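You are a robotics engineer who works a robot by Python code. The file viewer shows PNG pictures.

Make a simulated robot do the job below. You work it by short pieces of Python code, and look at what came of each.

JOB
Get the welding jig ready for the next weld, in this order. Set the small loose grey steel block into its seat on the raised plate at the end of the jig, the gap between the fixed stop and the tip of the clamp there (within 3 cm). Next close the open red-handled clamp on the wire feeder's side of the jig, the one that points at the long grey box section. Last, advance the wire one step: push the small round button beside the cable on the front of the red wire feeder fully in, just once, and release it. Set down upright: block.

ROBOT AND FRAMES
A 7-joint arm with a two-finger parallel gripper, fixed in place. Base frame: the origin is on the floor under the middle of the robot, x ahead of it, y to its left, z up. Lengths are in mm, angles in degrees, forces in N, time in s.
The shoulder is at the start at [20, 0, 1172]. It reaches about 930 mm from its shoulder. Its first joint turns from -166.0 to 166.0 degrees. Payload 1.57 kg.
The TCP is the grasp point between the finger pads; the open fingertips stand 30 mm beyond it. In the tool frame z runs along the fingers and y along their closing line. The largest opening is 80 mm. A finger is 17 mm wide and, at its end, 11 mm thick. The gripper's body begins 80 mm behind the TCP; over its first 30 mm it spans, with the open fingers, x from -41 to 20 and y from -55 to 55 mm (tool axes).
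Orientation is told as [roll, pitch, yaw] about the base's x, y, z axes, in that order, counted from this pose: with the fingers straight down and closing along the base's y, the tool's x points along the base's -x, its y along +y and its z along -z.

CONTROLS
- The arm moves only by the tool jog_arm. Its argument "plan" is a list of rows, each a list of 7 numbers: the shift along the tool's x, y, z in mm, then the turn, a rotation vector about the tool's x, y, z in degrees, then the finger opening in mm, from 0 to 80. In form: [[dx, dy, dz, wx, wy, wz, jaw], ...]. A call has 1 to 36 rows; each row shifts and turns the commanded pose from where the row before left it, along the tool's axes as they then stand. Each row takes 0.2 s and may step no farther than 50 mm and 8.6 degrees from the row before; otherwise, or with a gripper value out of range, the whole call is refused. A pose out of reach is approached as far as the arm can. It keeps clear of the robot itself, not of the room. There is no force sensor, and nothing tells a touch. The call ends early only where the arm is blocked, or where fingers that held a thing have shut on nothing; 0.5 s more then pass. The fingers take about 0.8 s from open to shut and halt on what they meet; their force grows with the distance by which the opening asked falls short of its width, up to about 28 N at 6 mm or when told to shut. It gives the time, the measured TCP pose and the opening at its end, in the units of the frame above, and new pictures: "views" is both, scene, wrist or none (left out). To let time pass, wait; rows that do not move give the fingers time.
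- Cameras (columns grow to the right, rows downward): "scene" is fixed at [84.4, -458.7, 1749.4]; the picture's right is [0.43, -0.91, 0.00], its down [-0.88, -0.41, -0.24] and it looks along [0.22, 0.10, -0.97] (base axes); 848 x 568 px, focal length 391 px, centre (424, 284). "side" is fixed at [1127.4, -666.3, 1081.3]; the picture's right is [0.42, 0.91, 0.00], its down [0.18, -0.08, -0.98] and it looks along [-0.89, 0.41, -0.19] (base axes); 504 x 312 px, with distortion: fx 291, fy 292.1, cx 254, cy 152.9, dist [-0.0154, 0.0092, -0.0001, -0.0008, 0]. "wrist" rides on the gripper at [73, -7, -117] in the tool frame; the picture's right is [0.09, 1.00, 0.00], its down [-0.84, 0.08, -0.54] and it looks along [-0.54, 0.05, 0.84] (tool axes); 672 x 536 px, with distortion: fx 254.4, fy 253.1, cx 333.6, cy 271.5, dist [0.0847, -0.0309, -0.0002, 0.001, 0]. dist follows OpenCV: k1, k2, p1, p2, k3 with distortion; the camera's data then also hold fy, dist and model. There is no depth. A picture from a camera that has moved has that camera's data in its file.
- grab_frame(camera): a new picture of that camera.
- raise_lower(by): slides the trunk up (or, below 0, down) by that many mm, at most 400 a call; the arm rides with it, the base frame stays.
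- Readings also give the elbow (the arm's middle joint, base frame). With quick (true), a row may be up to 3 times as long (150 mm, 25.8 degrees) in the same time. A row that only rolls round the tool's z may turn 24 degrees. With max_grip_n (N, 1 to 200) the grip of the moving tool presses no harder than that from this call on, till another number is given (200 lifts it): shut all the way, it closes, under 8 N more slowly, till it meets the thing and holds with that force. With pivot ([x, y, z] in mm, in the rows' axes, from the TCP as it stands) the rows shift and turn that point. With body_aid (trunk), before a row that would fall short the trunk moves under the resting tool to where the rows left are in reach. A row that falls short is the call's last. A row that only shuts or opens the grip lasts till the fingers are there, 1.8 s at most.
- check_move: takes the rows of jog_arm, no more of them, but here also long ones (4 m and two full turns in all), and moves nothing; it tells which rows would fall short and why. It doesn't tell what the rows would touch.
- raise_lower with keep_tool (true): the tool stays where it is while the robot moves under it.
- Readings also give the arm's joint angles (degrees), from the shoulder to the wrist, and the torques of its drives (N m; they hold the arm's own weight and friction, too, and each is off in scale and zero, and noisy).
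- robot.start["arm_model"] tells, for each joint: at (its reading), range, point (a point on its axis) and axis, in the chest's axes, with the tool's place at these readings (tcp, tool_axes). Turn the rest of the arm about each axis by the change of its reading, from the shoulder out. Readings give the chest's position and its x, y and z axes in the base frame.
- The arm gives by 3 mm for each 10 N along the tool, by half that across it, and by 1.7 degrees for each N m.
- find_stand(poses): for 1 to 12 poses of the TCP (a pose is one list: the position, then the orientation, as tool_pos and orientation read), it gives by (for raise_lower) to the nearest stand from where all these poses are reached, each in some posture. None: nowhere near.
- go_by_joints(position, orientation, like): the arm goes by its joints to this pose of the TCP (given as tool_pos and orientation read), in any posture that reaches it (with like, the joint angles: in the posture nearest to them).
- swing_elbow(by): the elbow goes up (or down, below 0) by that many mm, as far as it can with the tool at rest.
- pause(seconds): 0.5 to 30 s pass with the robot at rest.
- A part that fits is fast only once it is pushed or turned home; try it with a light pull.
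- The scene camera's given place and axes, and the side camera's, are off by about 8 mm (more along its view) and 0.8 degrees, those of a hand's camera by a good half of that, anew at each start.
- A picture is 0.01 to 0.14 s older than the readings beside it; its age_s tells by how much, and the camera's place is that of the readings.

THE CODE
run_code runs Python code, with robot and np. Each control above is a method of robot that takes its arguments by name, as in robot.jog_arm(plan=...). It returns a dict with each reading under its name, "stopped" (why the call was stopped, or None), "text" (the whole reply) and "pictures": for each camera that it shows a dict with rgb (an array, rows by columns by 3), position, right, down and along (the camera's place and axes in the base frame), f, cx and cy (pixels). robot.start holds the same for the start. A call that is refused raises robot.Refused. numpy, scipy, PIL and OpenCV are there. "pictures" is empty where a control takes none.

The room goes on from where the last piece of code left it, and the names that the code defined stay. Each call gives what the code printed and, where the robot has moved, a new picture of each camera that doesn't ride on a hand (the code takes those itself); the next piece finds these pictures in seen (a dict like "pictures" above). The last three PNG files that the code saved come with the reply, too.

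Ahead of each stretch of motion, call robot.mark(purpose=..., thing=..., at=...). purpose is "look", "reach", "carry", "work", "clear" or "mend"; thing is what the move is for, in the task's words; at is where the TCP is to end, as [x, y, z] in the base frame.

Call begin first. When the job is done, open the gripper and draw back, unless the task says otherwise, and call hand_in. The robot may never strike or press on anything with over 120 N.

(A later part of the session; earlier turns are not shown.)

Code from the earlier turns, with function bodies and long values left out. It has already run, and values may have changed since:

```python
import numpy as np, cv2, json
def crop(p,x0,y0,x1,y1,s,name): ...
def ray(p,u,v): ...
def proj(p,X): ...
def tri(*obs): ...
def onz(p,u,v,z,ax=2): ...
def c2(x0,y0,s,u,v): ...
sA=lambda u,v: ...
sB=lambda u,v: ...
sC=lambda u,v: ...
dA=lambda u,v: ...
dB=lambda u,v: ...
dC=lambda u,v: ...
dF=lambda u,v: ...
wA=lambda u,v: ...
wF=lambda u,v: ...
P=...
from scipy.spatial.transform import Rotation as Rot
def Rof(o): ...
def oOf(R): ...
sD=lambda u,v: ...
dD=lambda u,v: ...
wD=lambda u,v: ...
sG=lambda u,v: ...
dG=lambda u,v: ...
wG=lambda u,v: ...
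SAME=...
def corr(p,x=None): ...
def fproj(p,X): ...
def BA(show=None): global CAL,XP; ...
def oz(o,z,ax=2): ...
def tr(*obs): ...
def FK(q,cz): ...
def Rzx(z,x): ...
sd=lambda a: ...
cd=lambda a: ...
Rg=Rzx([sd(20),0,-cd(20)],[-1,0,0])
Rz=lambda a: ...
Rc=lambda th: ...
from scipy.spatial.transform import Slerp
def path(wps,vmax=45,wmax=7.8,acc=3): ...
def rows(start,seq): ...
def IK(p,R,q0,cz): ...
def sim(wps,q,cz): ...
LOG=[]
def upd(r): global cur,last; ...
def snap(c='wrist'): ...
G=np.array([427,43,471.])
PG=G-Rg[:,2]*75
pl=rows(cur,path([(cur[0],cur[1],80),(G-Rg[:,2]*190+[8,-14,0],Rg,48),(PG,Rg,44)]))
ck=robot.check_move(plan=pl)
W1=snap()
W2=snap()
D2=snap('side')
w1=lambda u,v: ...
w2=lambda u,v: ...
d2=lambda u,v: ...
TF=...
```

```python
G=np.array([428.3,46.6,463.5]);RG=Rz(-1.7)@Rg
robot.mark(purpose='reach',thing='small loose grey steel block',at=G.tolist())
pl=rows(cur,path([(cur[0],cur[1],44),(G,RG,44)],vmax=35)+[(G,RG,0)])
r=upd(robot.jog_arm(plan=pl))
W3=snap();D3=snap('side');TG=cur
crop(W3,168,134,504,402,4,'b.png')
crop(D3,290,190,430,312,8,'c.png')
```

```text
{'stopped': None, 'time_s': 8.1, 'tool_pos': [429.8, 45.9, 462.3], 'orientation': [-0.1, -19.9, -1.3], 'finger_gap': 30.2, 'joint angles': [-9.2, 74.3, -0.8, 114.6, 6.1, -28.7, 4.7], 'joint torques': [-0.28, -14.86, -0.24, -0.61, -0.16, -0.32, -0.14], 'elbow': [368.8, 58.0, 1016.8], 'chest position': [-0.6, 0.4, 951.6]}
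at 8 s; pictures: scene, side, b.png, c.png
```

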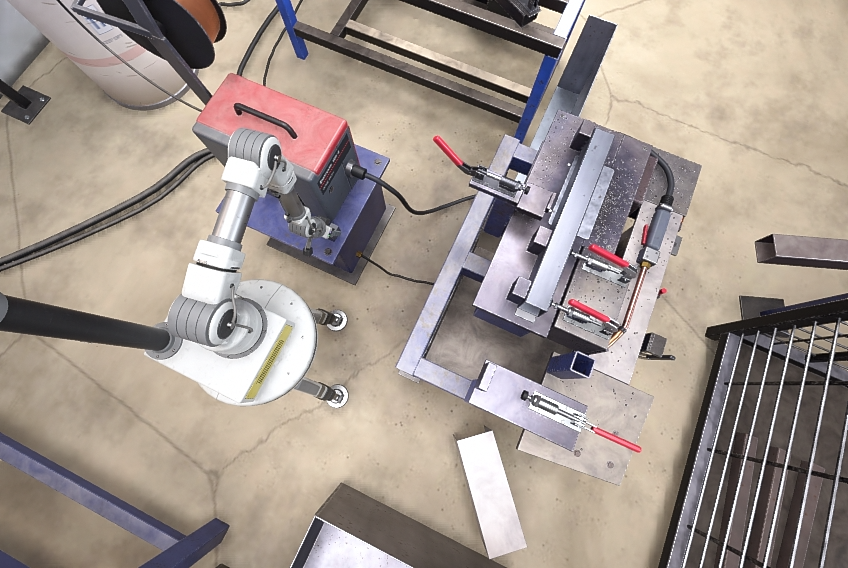

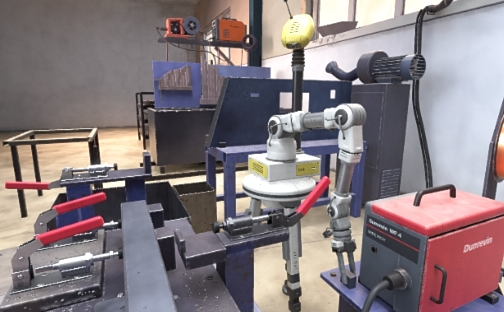

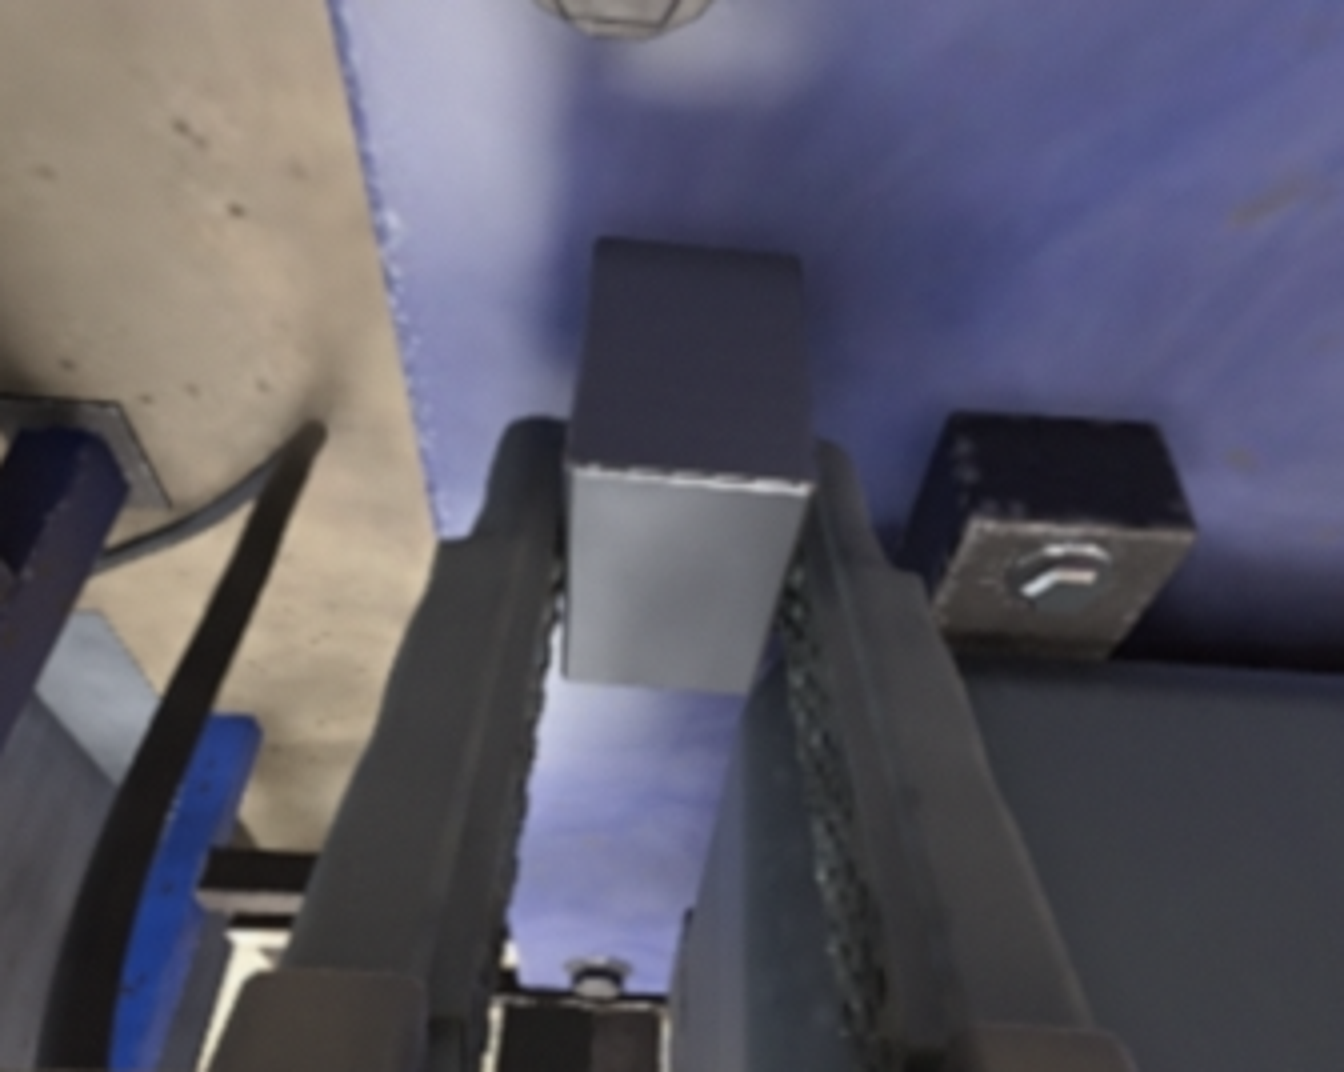

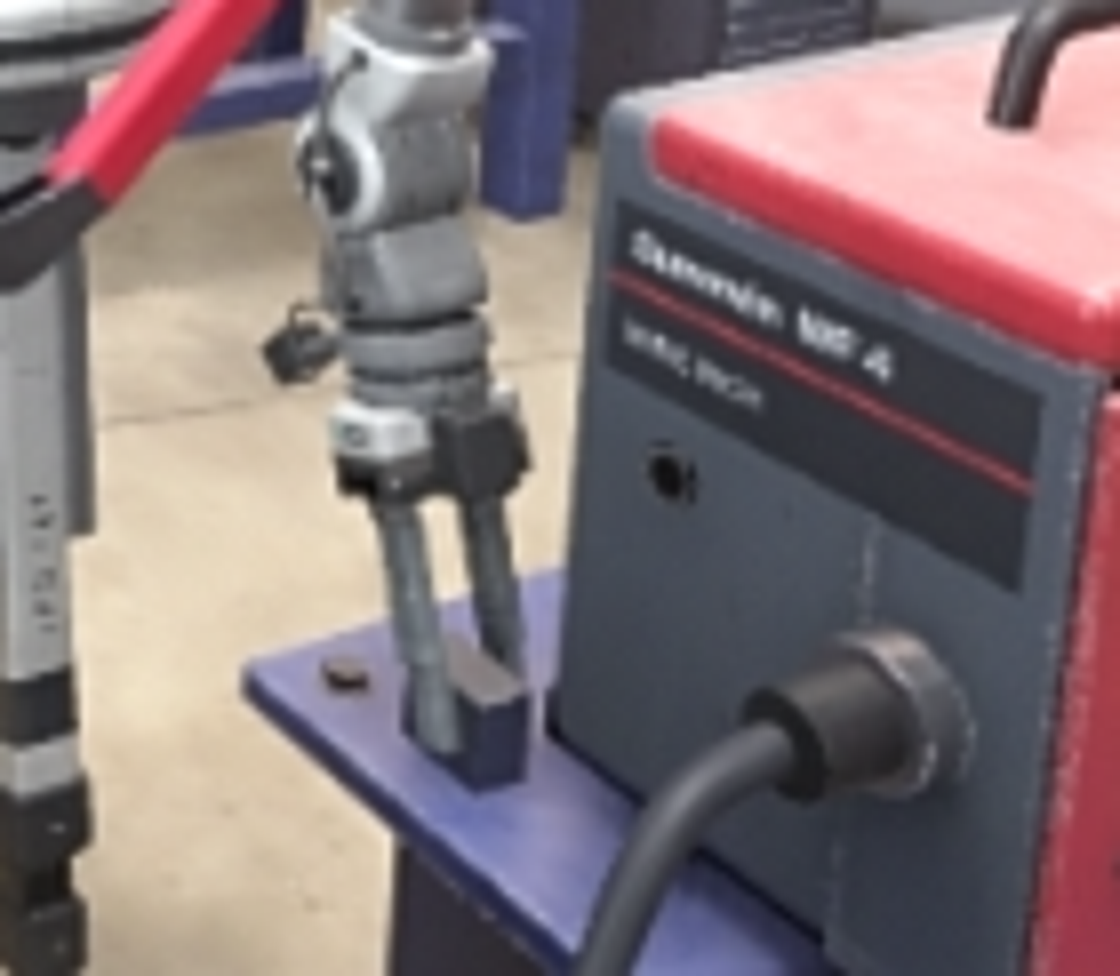

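```python
RP=Rz(-89.7+1.3)@TG[1]
H=np.array([164,-627,968.])
wps=[(cur[0],cur[1],0),(cur[0]+[-14,-10,60],cur[1],0),([425,-80,740],Rz(-18)@cur[1],0),([365,-340,950],Rz(-52)@cur[1],0),([225,-555,985],Rz(-80)@cur[1],0),(H,RP,0)]
pl=rows(cur,path(wps));ck=robot.check_move(plan=pl);print(len(pl),ck['text'])
if 'every row' in ck['text']:
    robot.mark(purpose='carry',thing='small loose grey steel block',at=H.tolist())
    r=upd(robot.jog_arm(plan=pl))
    W4=snap();D4=snap('side');S4=snap('scene')
    crop(W4,168,134,504,402,4,'a.png')
    crop(D4,40,70,190,200,8,'b.png')
    crop(S4,440,330,600,460,8,'c.png')
```

```text
25 every row is in reach
{'stopped': None, 'time_s': 13.6, 'tool_pos': [163.6, -627.6, 966.8], 'orientation': [0.0, -19.8, -89.9], 'finger_gap': 30.2, 'joint angles': [54.4, 38.7, -36.7, 69.8, 22.0, 58.7, 0.8], 'joint torques': [0.17, -18.35, -3.9, -9.38, -0.18, -0.62, -0.1], 'elbow': [149.7, -214.1, 1214.3], 'chest position': [-0.5, 0.2, 951.6]}
at 14 s; pictures: scene, side, a.png, b.png, c.png
```

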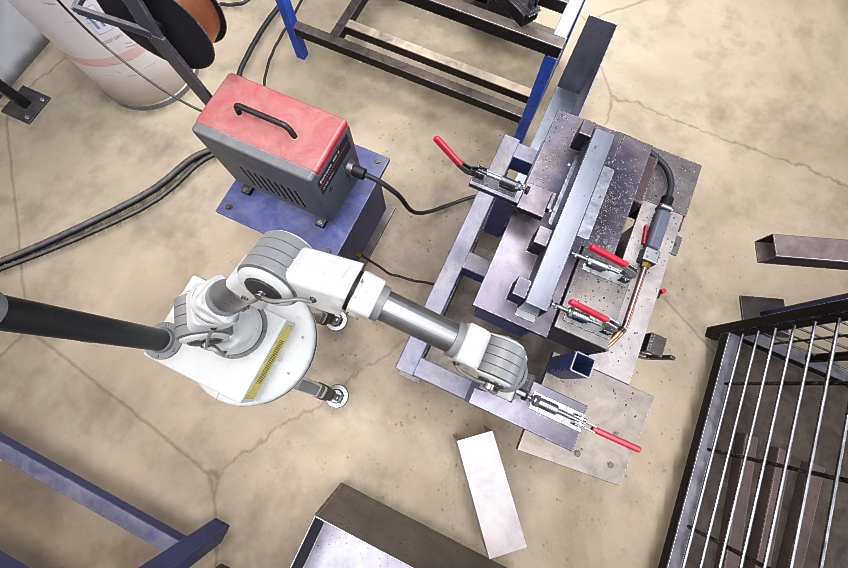

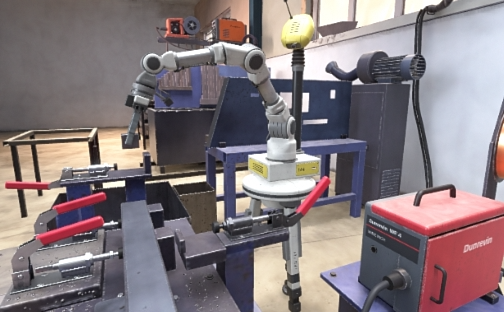

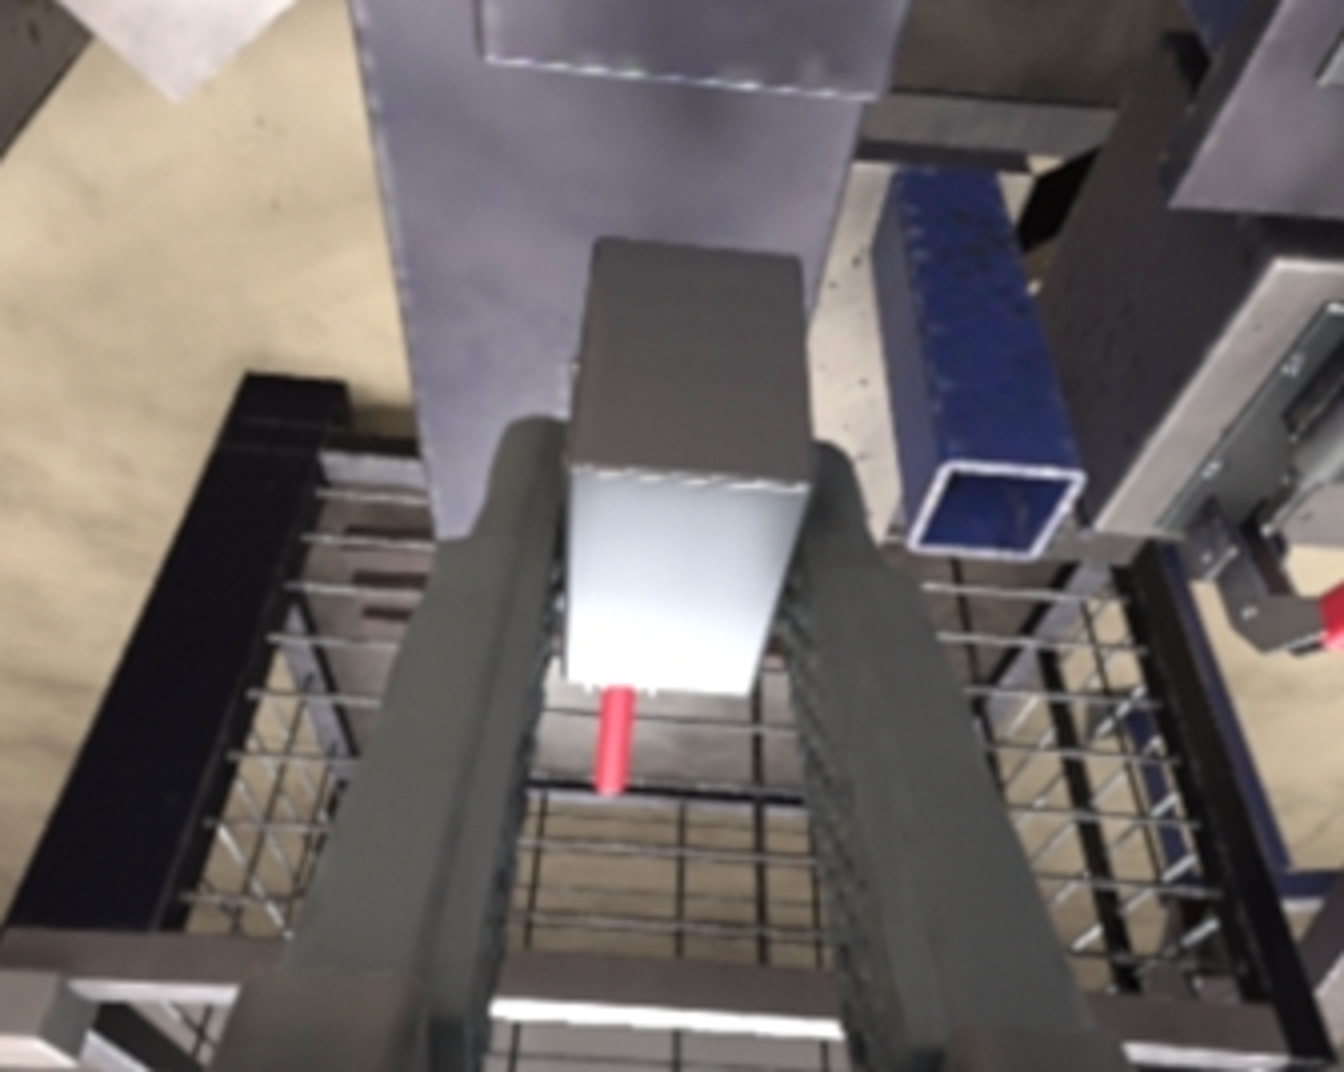

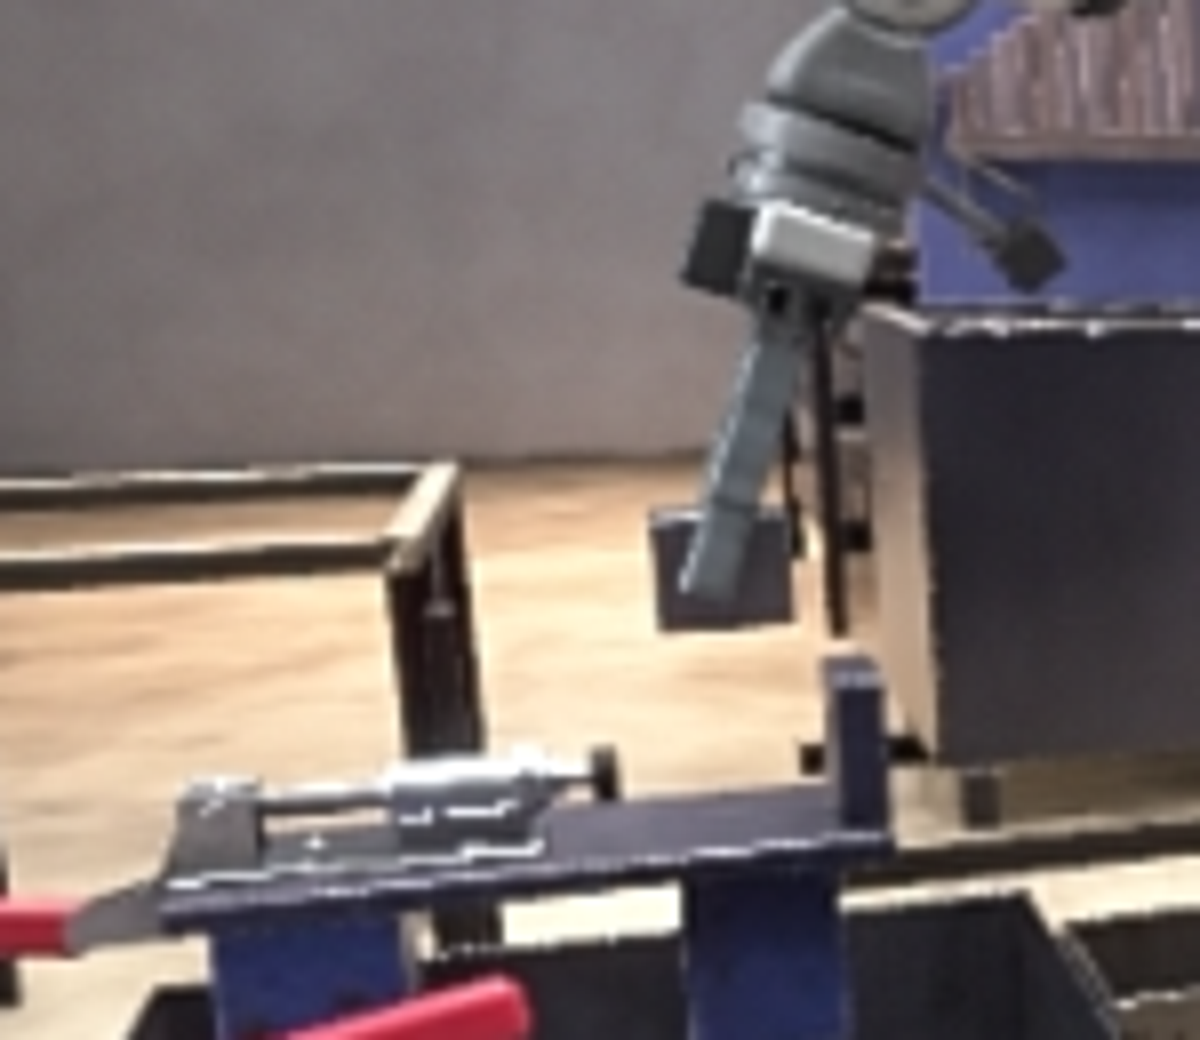

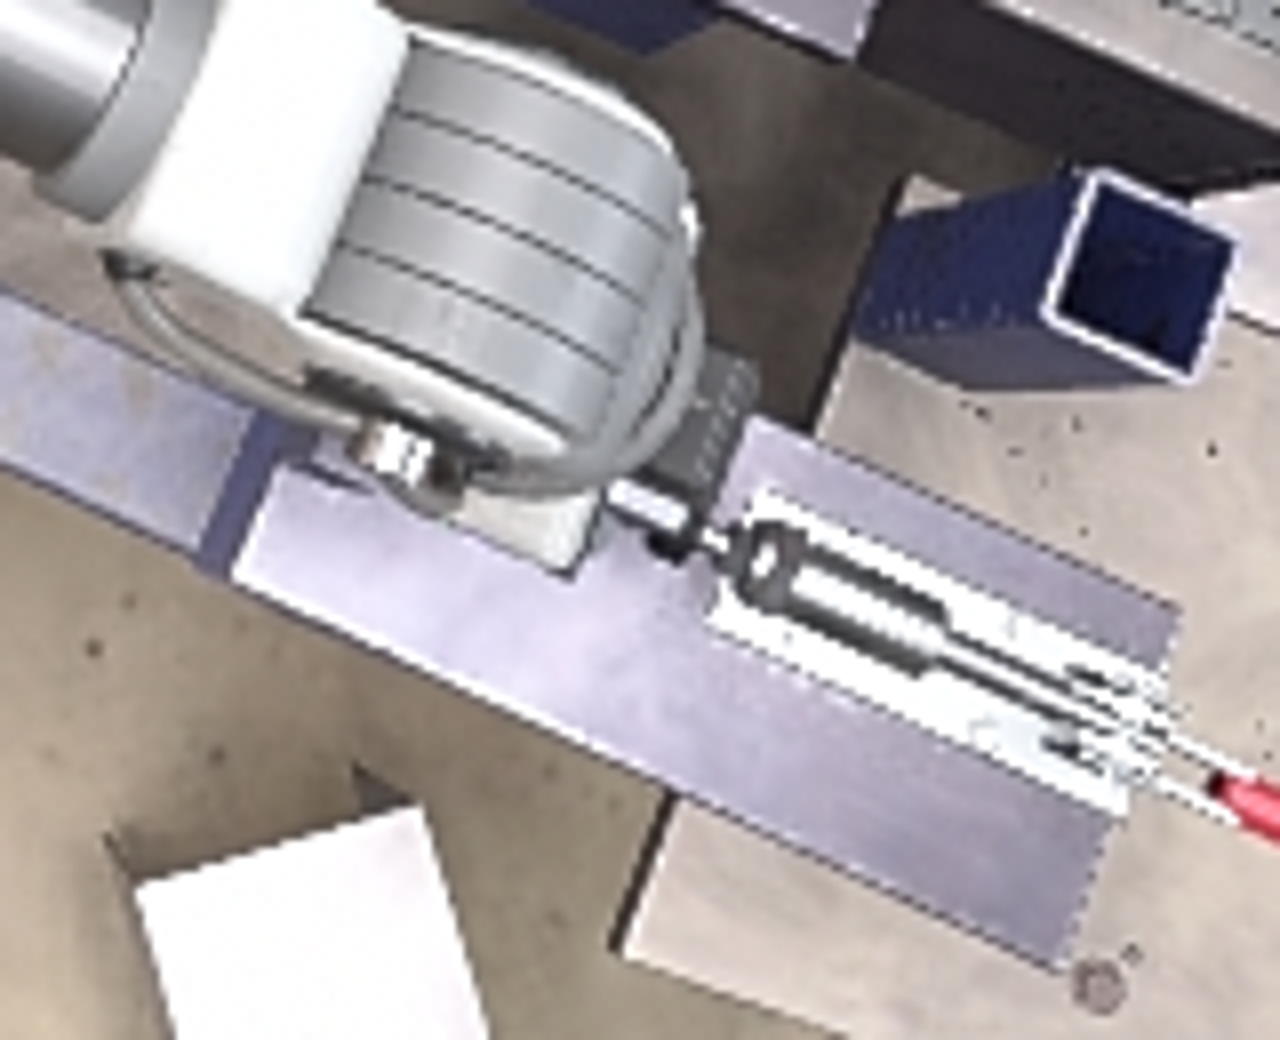

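```python
w4=lambda u,v:(W4,*c2(168,134,4,u,v))
w3=lambda u,v:(W3,*c2(168,134,4,u,v))
d4=lambda u,v:(D4,*c2(40,70,8,u,v))
s4=lambda u,v:(S4,*c2(440,330,8,u,v))
P['stop +x-y']=[w4(877,100),sC(280,212),d4(836,680)]
P['stop -x-y']=[w4(486,62),sC(218,368),d4(822,657)]
P['end handle tip']=[sC(1148,722),dA(38,310),w4(610,786)]
P['tube a']=[w4(945,462),s4(1042,312)];P['tube b']=[w4(1085,472),s4(1097,167)];P['tube c']=[w4(1036,558),s4(1240,241)];P['tube d']=[w4(907,549),s4(1188,385)]
P['bigplate c2']=[w4(1171,205),s4(854,58)]
P['brk']+=[w3(973,518)]
SAME+=[(2,['stop +x-y','stop -x-y','stop top']),(2,['tube a','tube b','tube c','tube d'])]
TF+=[(d4(706,598),D4['T'],(0,24,30),.6)]
BA(['stop +x-y','stop -x-y','end pad','end handle tip','end plate +x+y','end plate +x-y','tube a','bigplate c2','blk bot -x-y','blk -x-y','brk','button'])
# block in the hand
bc=[oz(w3(*q),XP['blocktop'][2]) for q in [(568,466),(812,486),(750,694),(565,679)]];print(bc)
bt=[TG[1].T@(b-TG[0]) for b in bc];now=[cur[0]+cur[1]@b for b in bt];print(np.round(now,1),np.mean(now,0))
print('side: blk bottom',oz(d4(661,632),179,0),oz(d4(792,621),179,0),'pad face',oz(d4(616,772),164,0),'stop',oz(d4(842,820),192,0),'plate edge',oz(d4(730,843),202,0))
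crop(W4,0,0,672,536,2,'a.png')
```

```text
[[ 9.14  2.7  -0.17  0.41  0.31  0.14]
 [10.9   2.58 -5.85  0.19  0.42 -0.28]
 [-0.42 -5.28  3.16  0.4  -0.22 -0.22]]
[[1.72 1.87 1.27 0.1  0.09 0.08]
 [2.1  2.81 1.74 0.16 0.12 0.09]
 [0.43 0.46 0.82 0.06 0.06 0.09]]
blk -x-y [407.8  33.2 463. ] [0.9 0.6 1. ] [0.9, 0.4, 0.8, 0.3, 1.4]
button [519.3  60.1 601.1] [1.4 1.1 2.1] [0.3, 0.7, 1.1, 1.4]
end handle tip [ 163.6 -952.5  845.2] [1.1 1.8 1.5] [0.2, 0.8, 0.4]
end pad [ 162.7 -677.8  866.3] [1.5 1.4 2.2] [0.1, 0.1]
end plate +x+y [ 200.1 -576.4  838.7] [1.5 1.3 1.7] [0.0, 0.1]
end plate +x-y [ 201.  -820.6  838.7] [1.6 1.5 1.7] [0.1, 0.1]
blk bot -x-y [407.   34.  422.3] [1.2 0.6 1.9] [0.1, 0.1, 0.5]
brk [435.3  90.4 444. ] [1.4 0.7 1.4] [0.8, 0.4, 0.6, 0.6]
stop +x-y [ 189.7 -593.7  901.2] [0.6 0.9 1.4] [0.2, 0.8, 0.2]
stop -x-y [ 133.2 -594.2  901.2] [0.6 0.9 1.4] [0.1, 0.4, 0.2]
tube a [ 268.2 -769.3  801.4] [1.2 1.8 1.9] [0.4, 0.6]
bigplate c2 [ 334.  -709.2  730.9] [2.3 2.4 4.5] [0.0, 0.1]
[[2.8, 1.7], [1.3, 1.9], [-2.1, -0.7], [-2.0, -1.8], [-0.0, -0.0], [0.5, -0.1], [-0.8, -0.2], [0.2, -0.1], [-0.1, 0.0], [-0.3, -0.1], [-0.4, -0.2], [1.7, -0.0], [-1.1, 0.2], [-0.2, -0.9]]
[array([409. ,  33. , 462.9]), array([409.5,  61.4, 462.9]), array([458.7,  60.5, 462.9]), array([457.8,  31.8, 462.9])]
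[[ 150.2 -607.1  967.4]
 [ 178.6 -606.9  967.5]
 [ 178.9 -656.1  967.4]
 [ 150.2 -655.9  967.3]] [ 164.47262624 -631.53041335  967.39455811]
side: blk bottom [ 179.  -653.9  922.6] [ 179.  -607.2  923.6] pad face [ 164.  -673.7  866.6] stop [ 192.  -594.7  845.9] plate edge [ 202.  -636.   843.6]
at 14 s; pictures: a.png
```

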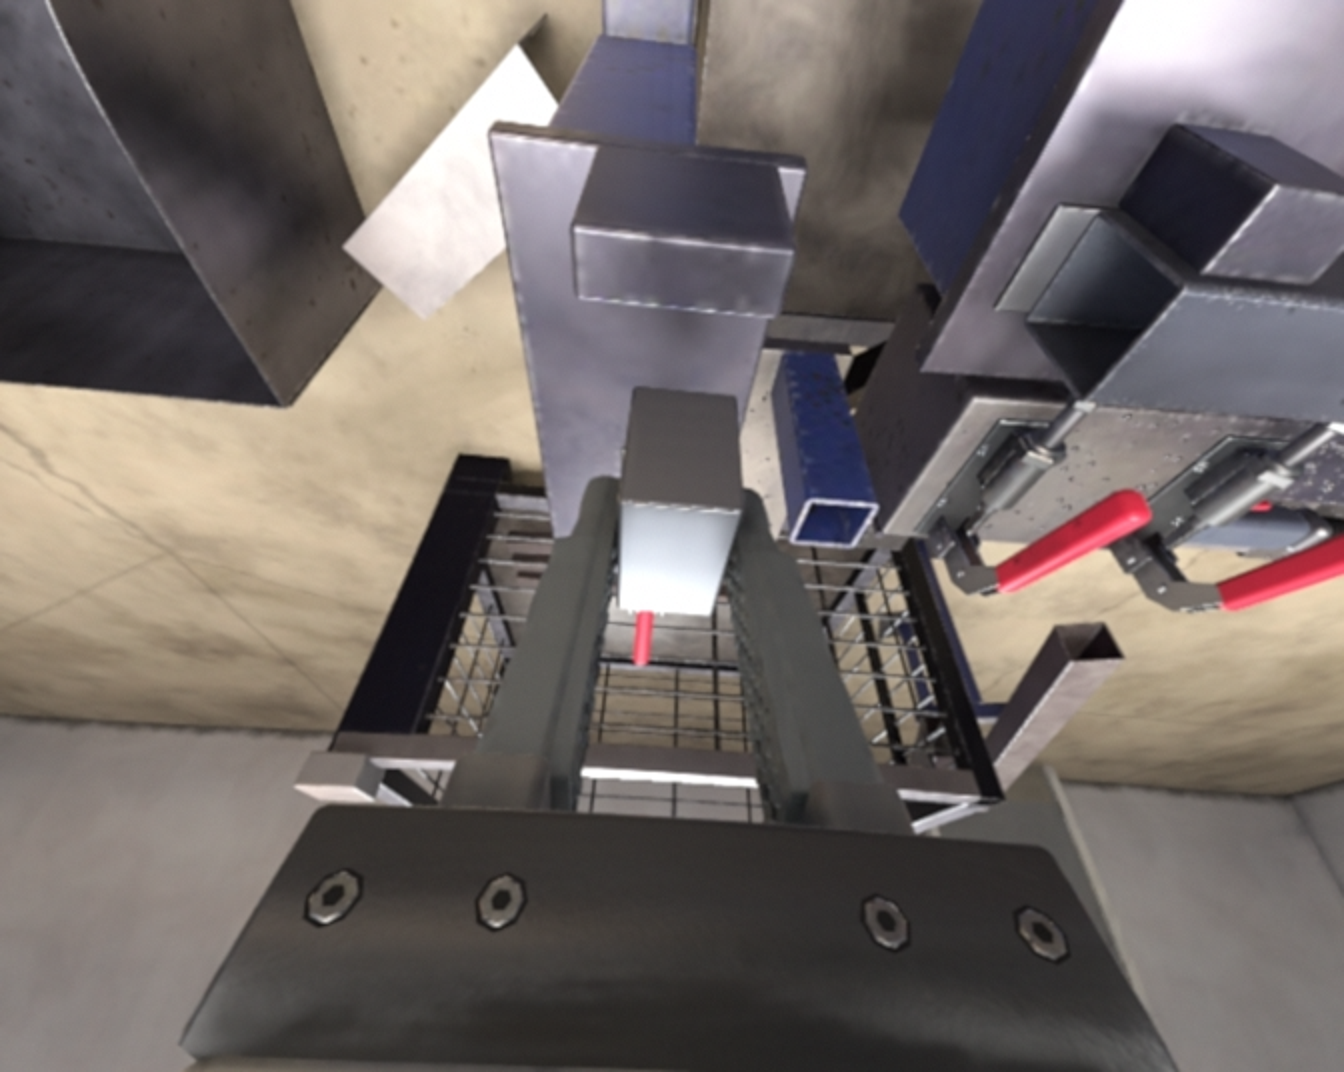

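```python
w4f=lambda u,v:(W4,*c2(0,0,2,u,v))
print(tr(w4f(489,133),s4(234,580)),tr(w4f(805,168),sC(218,180),d4(889,831)),tr(w4f(805,168),d4(889,831)))
print('stop foot',tr(w4f(778,166),d4(886,826)),'stop top',tr(w4f(794,250),d4(879,678)))
print('blk bottom from wrist',oz(w3(597,238),409,0),oz(w3(801,256),409.5,0))
for z in (836,840,844):
    print(z,[((fproj(corr(D4),[x,-632,z])-[40,70]+.5)*8).round() for x in (201,92)])
crop(D4,95,125,160,185,18,'b.png')
print(D4['rgb'][143:182,130].mean(1).round())
```

```text
(array([  97.6, -577. ,  840.5]), [0.4, 0.4]) (array([ 199.7, -576.5,  841.2]), [1.1, 0.6, 1.7]) (array([ 199.6, -576.8,  841.2]), [1.4, 1.4])
stop foot (array([ 190.8, -577.1,  841.1]), [1.4, 1.4]) stop top (array([ 190.1, -576.8,  900.6]), [0.7, 0.7])
blk bottom from wrist [409.   32.9 419.3] [409.5  61.9 419.3]
836 [array([743., 861.]), array([730., 797.])]
840 [array([742., 851.]), array([729., 788.])]
844 [array([741., 841.]), array([729., 779.])]
[ 83.  75.  67.  63.  55.  83. 233. 227. 225. 214. 208. 195. 208. 217.
 214. 218. 223. 226. 230. 228. 223. 216. 209. 200. 208. 186. 111. 114.
 123. 114. 115. 113. 124. 223.  75.  30.  34.  26.  27.]
at 14 s; pictures: b.png
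```

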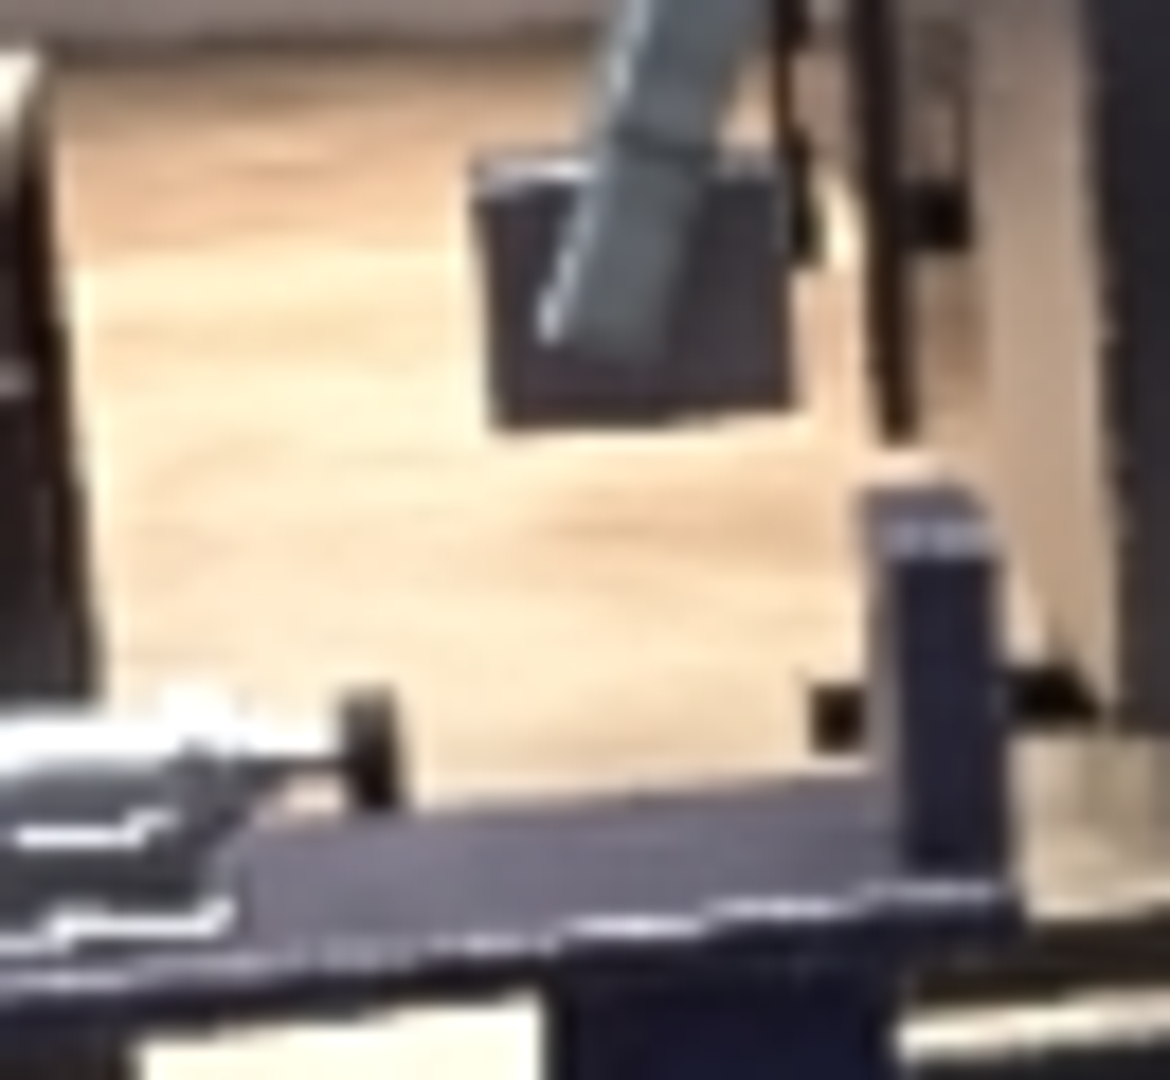

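```python
Q=np.array([161.5,-628.8,883.0])
robot.mark(purpose='carry',thing='small loose grey steel block',at=Q.tolist())
r=upd(robot.jog_arm(plan=rows(cur,path([(cur[0],cur[1],0),(Q,RP,0)],vmax=25,acc=4))))
W5=snap();D5=snap('side')
crop(W5,168,134,504,402,4,'a.png')
crop(D5,95,125,160,185,18,'b.png')
```

```text
{'stopped': None, 'time_s': 15.3, 'tool_pos': [160.1, -630.5, 886.2], 'orientation': [0.0, -19.9, -89.9], 'finger_gap': 30.2, 'joint angles': [55.1, 42.2, -34.0, 77.6, 24.5, 47.5, -1.7], 'joint torques': [0.16, -14.98, -3.34, -6.45, -0.17, -0.47, -0.08], 'elbow': [156.8, -227.4, 1198.0], 'chest position': [-0.6, 0.5, 951.7]}
at 15 s; pictures: scene, side, a.png, b.png
```

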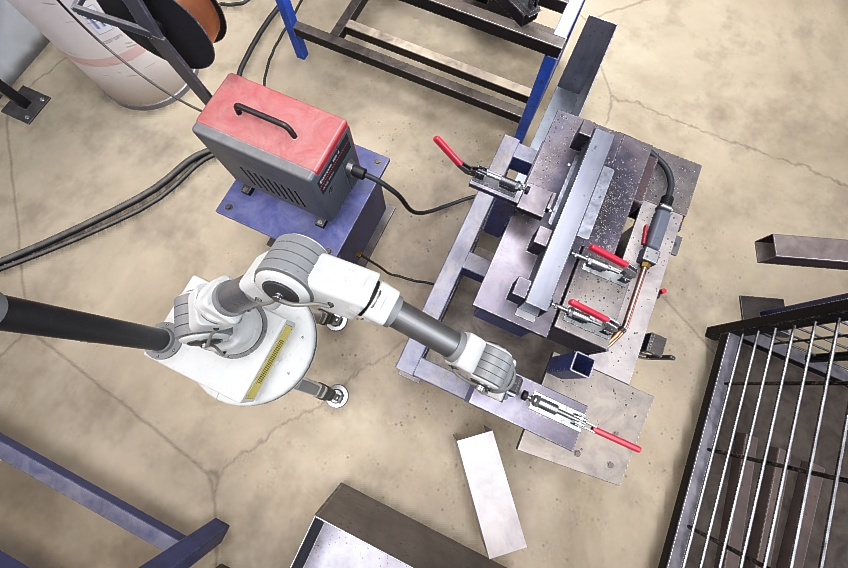

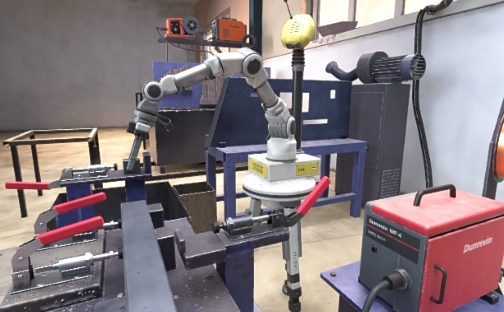

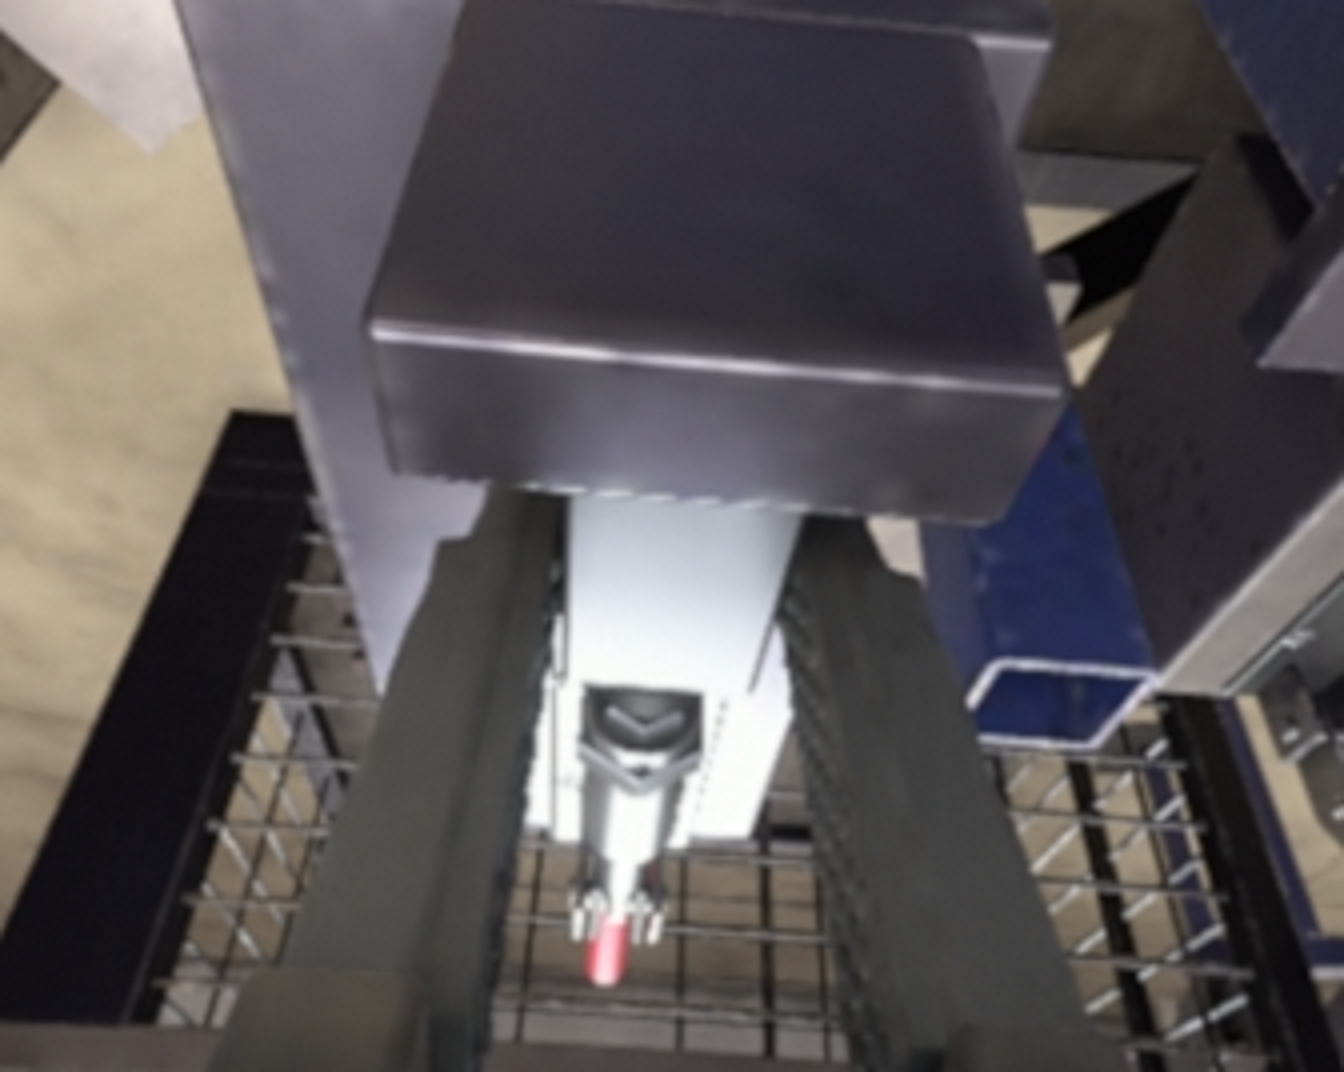

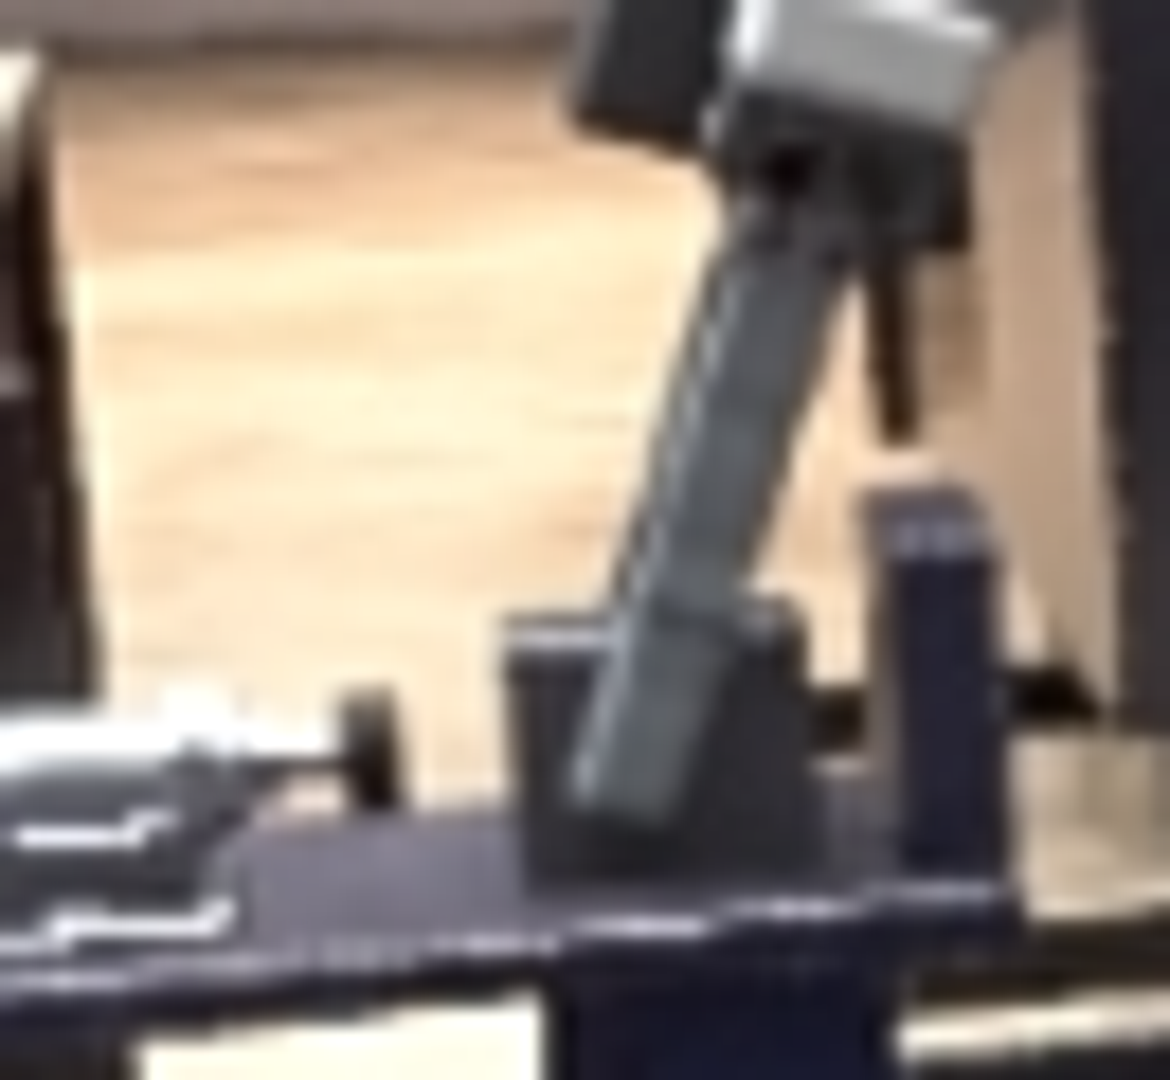

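```python
w5=lambda u,v:(W5,*c2(168,134,4,u,v))
P['stop +x-y']+=[w5(997,524)];P['stop -x-y']+=[w5(390,471)]
P['end plate +x+y']=[w4f(805,168),sC(218,180),d4(889,831),w5(1052,45)]
P['end plate +x-y']=[sC(826,460),d4(163,905)]
P['box near +y']+=[w4f(1186,281)];P['nearstop -x+y']=[w4f(1276,185),sD(529,771),dD(494,232)]
BA(['handle tip','handle red base','pad','plate2 corner','button','closed1 tip','end plate +x+y'])
print('hinge',oz(dC(822,400),641+12,0))
ht=XP['handle tip'];hb=XP['handle red base'];d=ht-hb;th0=np.degrees(np.arctan2(d[2],d[1]));print(th0)
C0=ht-d/np.linalg.norm(d)*28;print(C0)
PC=C0+[-85,0,0]
U=cur[0]+[0,18,85]
seq1=[(cur[0],cur[1],48)]+path([(cur[0],cur[1],48),(U,cur[1],48)])
mid=Slerp([0,1],Rot.from_matrix([cur[1],Rc(th0)]))
wps=[(U,cur[1],48),([270,-530,1000],mid(.33).as_matrix(),48),([450,-340,945],mid(.8).as_matrix(),46),(PC,Rc(th0),44)]
seq2=path(wps)
pl=rows(cur,seq1+seq2);print(len(pl),robot.check_move(plan=pl)['text'])
q=np.array(last['joint angles'])
for i in range(3):q=sim(wps[i:i+2],q,951.6)
```

```text
[[ 9.29  3.55 -0.19  0.45  0.3   0.16]
 [10.72  3.34 -5.72  0.2   0.42 -0.36]
 [-0.22 -5.06  3.52  0.42 -0.23 -0.19]]
[[1.66 1.85 1.19 0.1  0.09 0.08]
 [2.03 2.8  1.71 0.16 0.12 0.08]
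 [0.42 0.45 0.76 0.06 0.06 0.08]]
button [519.4  60.2 601.1] [1.4 1.1 2.1] [0.3, 0.7, 1.1, 1.4]
handle tip [ 640.4 -246.6  902. ] [1.6 1.4 1.6] [0.0, 0.0]
handle red base [ 641.  -319.1  833.8] [1.5 1.1 1.5] [0.2, 0.6, 0.4]
pad [ 641.8 -507.   838.3] [1.6 1.2 1.5] [0.8, 0.7, 0.8]
plate2 corner [ 603.2 -571.7  811.7] [1.6 1.5 1.6] [0.3, 0.3]
end plate +x+y [ 199.7 -576.4  839.7] [0.6 0.8 1.4] [1.1, 0.1, 0.7, 0.6]
closed1 tip [ 556.  -700.   850.3] [1.8 1.3 1.7] [0.1, 0.1]
[[2.4, 1.4], [0.9, 1.6], [-2.2, -1.1], [-2.1, -2.1], [-0.0, -0.1], [0.5, -0.2], [-0.8, -0.4], [0.4, -0.3], [0.0, -0.0], [-0.4, -0.1], [-0.5, -0.2], [1.4, -0.3], [-1.3, -0.1], [-0.1, -1.3]]
hinge [ 653.  -379.7  839.9]
43.25537869576839
[ 640.54886691 -267.0199851   882.78619047]
22 every row is in reach
[ 270 -530 1000] [ 59.  28. -23.  80.  40.  67.  10.] 0.0 elbow [ 111. -175. 1255.] wrist [ 164. -507. 1197.]
[ 450 -340  945] [ 57.  24.  -2. 119. 103.  58. -18.] 0.0 elbow [ 117. -149. 1267.] wrist [ 237. -349. 1017.]
[ 556. -267.  883.] [ 48.  43.   9. 119. 136.  72. -38.] 0.0 elbow [ 204. -197. 1192.] wrist [ 331. -267.  883.]
at 15 s; pictures: scene, side
```

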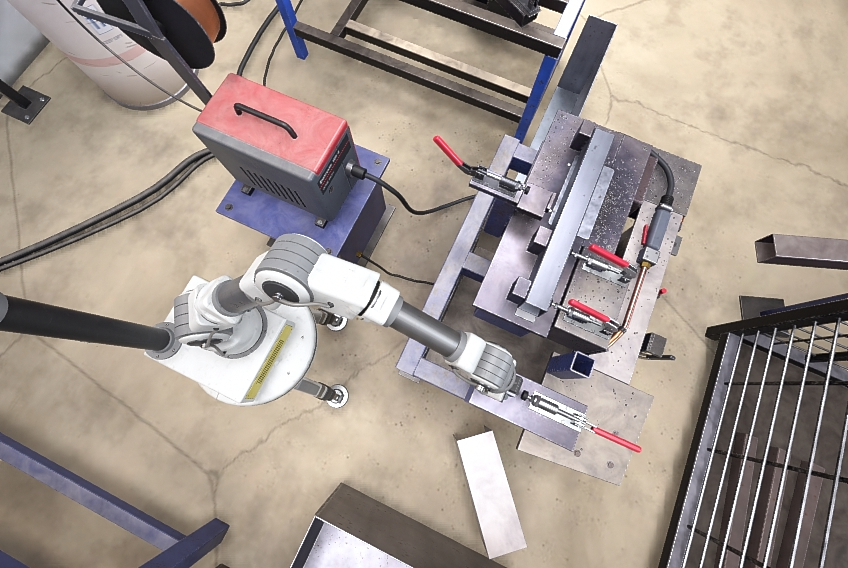

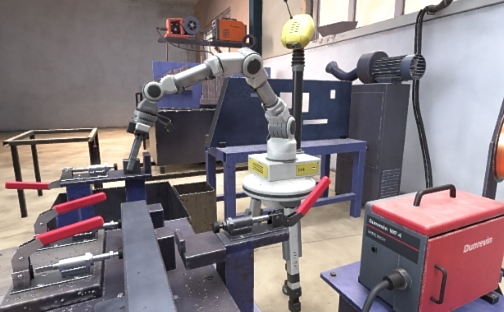

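```python
robot.mark(purpose='clear',thing='small loose grey steel block',at=U.tolist())
r=upd(robot.jog_arm(plan=rows(cur,seq1)))
if r['stopped'] is None:
    robot.mark(purpose='reach',thing='open red-handled clamp',at=PC.tolist())
    r=upd(robot.jog_arm(plan=rows(cur,path([(cur[0],cur[1],48)]+wps[1:]))))
W6=snap();D6=snap('side');S6=snap('scene')
crop(W6,0,0,672,536,2,'a.png')
crop(D6,200,140,380,280,7,'b.png')
crop(S6,440,330,600,460,8,'c.png')
```

```text
{'stopped': None, 'time_s': 17.0, 'tool_pos': [160.0, -609.6, 967.7], 'orientation': [-0.1, -20.0, -89.9], 'finger_gap': 48.0, 'joint angles': [52.6, 35.4, -36.8, 75.2, 20.5, 56.2, 0.8], 'joint torques': [-0.32, -15.26, -3.09, -6.83, -0.15, -0.18, -0.16], 'elbow': [143.9, -194.0, 1226.9], 'chest position': [-0.6, 0.4, 951.6]}
{'stopped': None, 'time_s': 20.9, 'tool_pos': [556.5, -267.2, 883.0], 'orientation': [89.9, 43.3, -90.0], 'finger_gap': 45.2, 'joint angles': [44.0, 42.6, 3.9, 118.7, 136.8, 74.1, -35.9], 'joint torques': [0.03, -14.28, 0.75, -3.98, 0.18, 1.19, -0.06], 'elbow': [214.7, -184.3, 1193.8], 'chest position': [-0.3, 0.4, 951.7]}
at 21 s; pictures: scene, side, a.png, b.png, c.png
```

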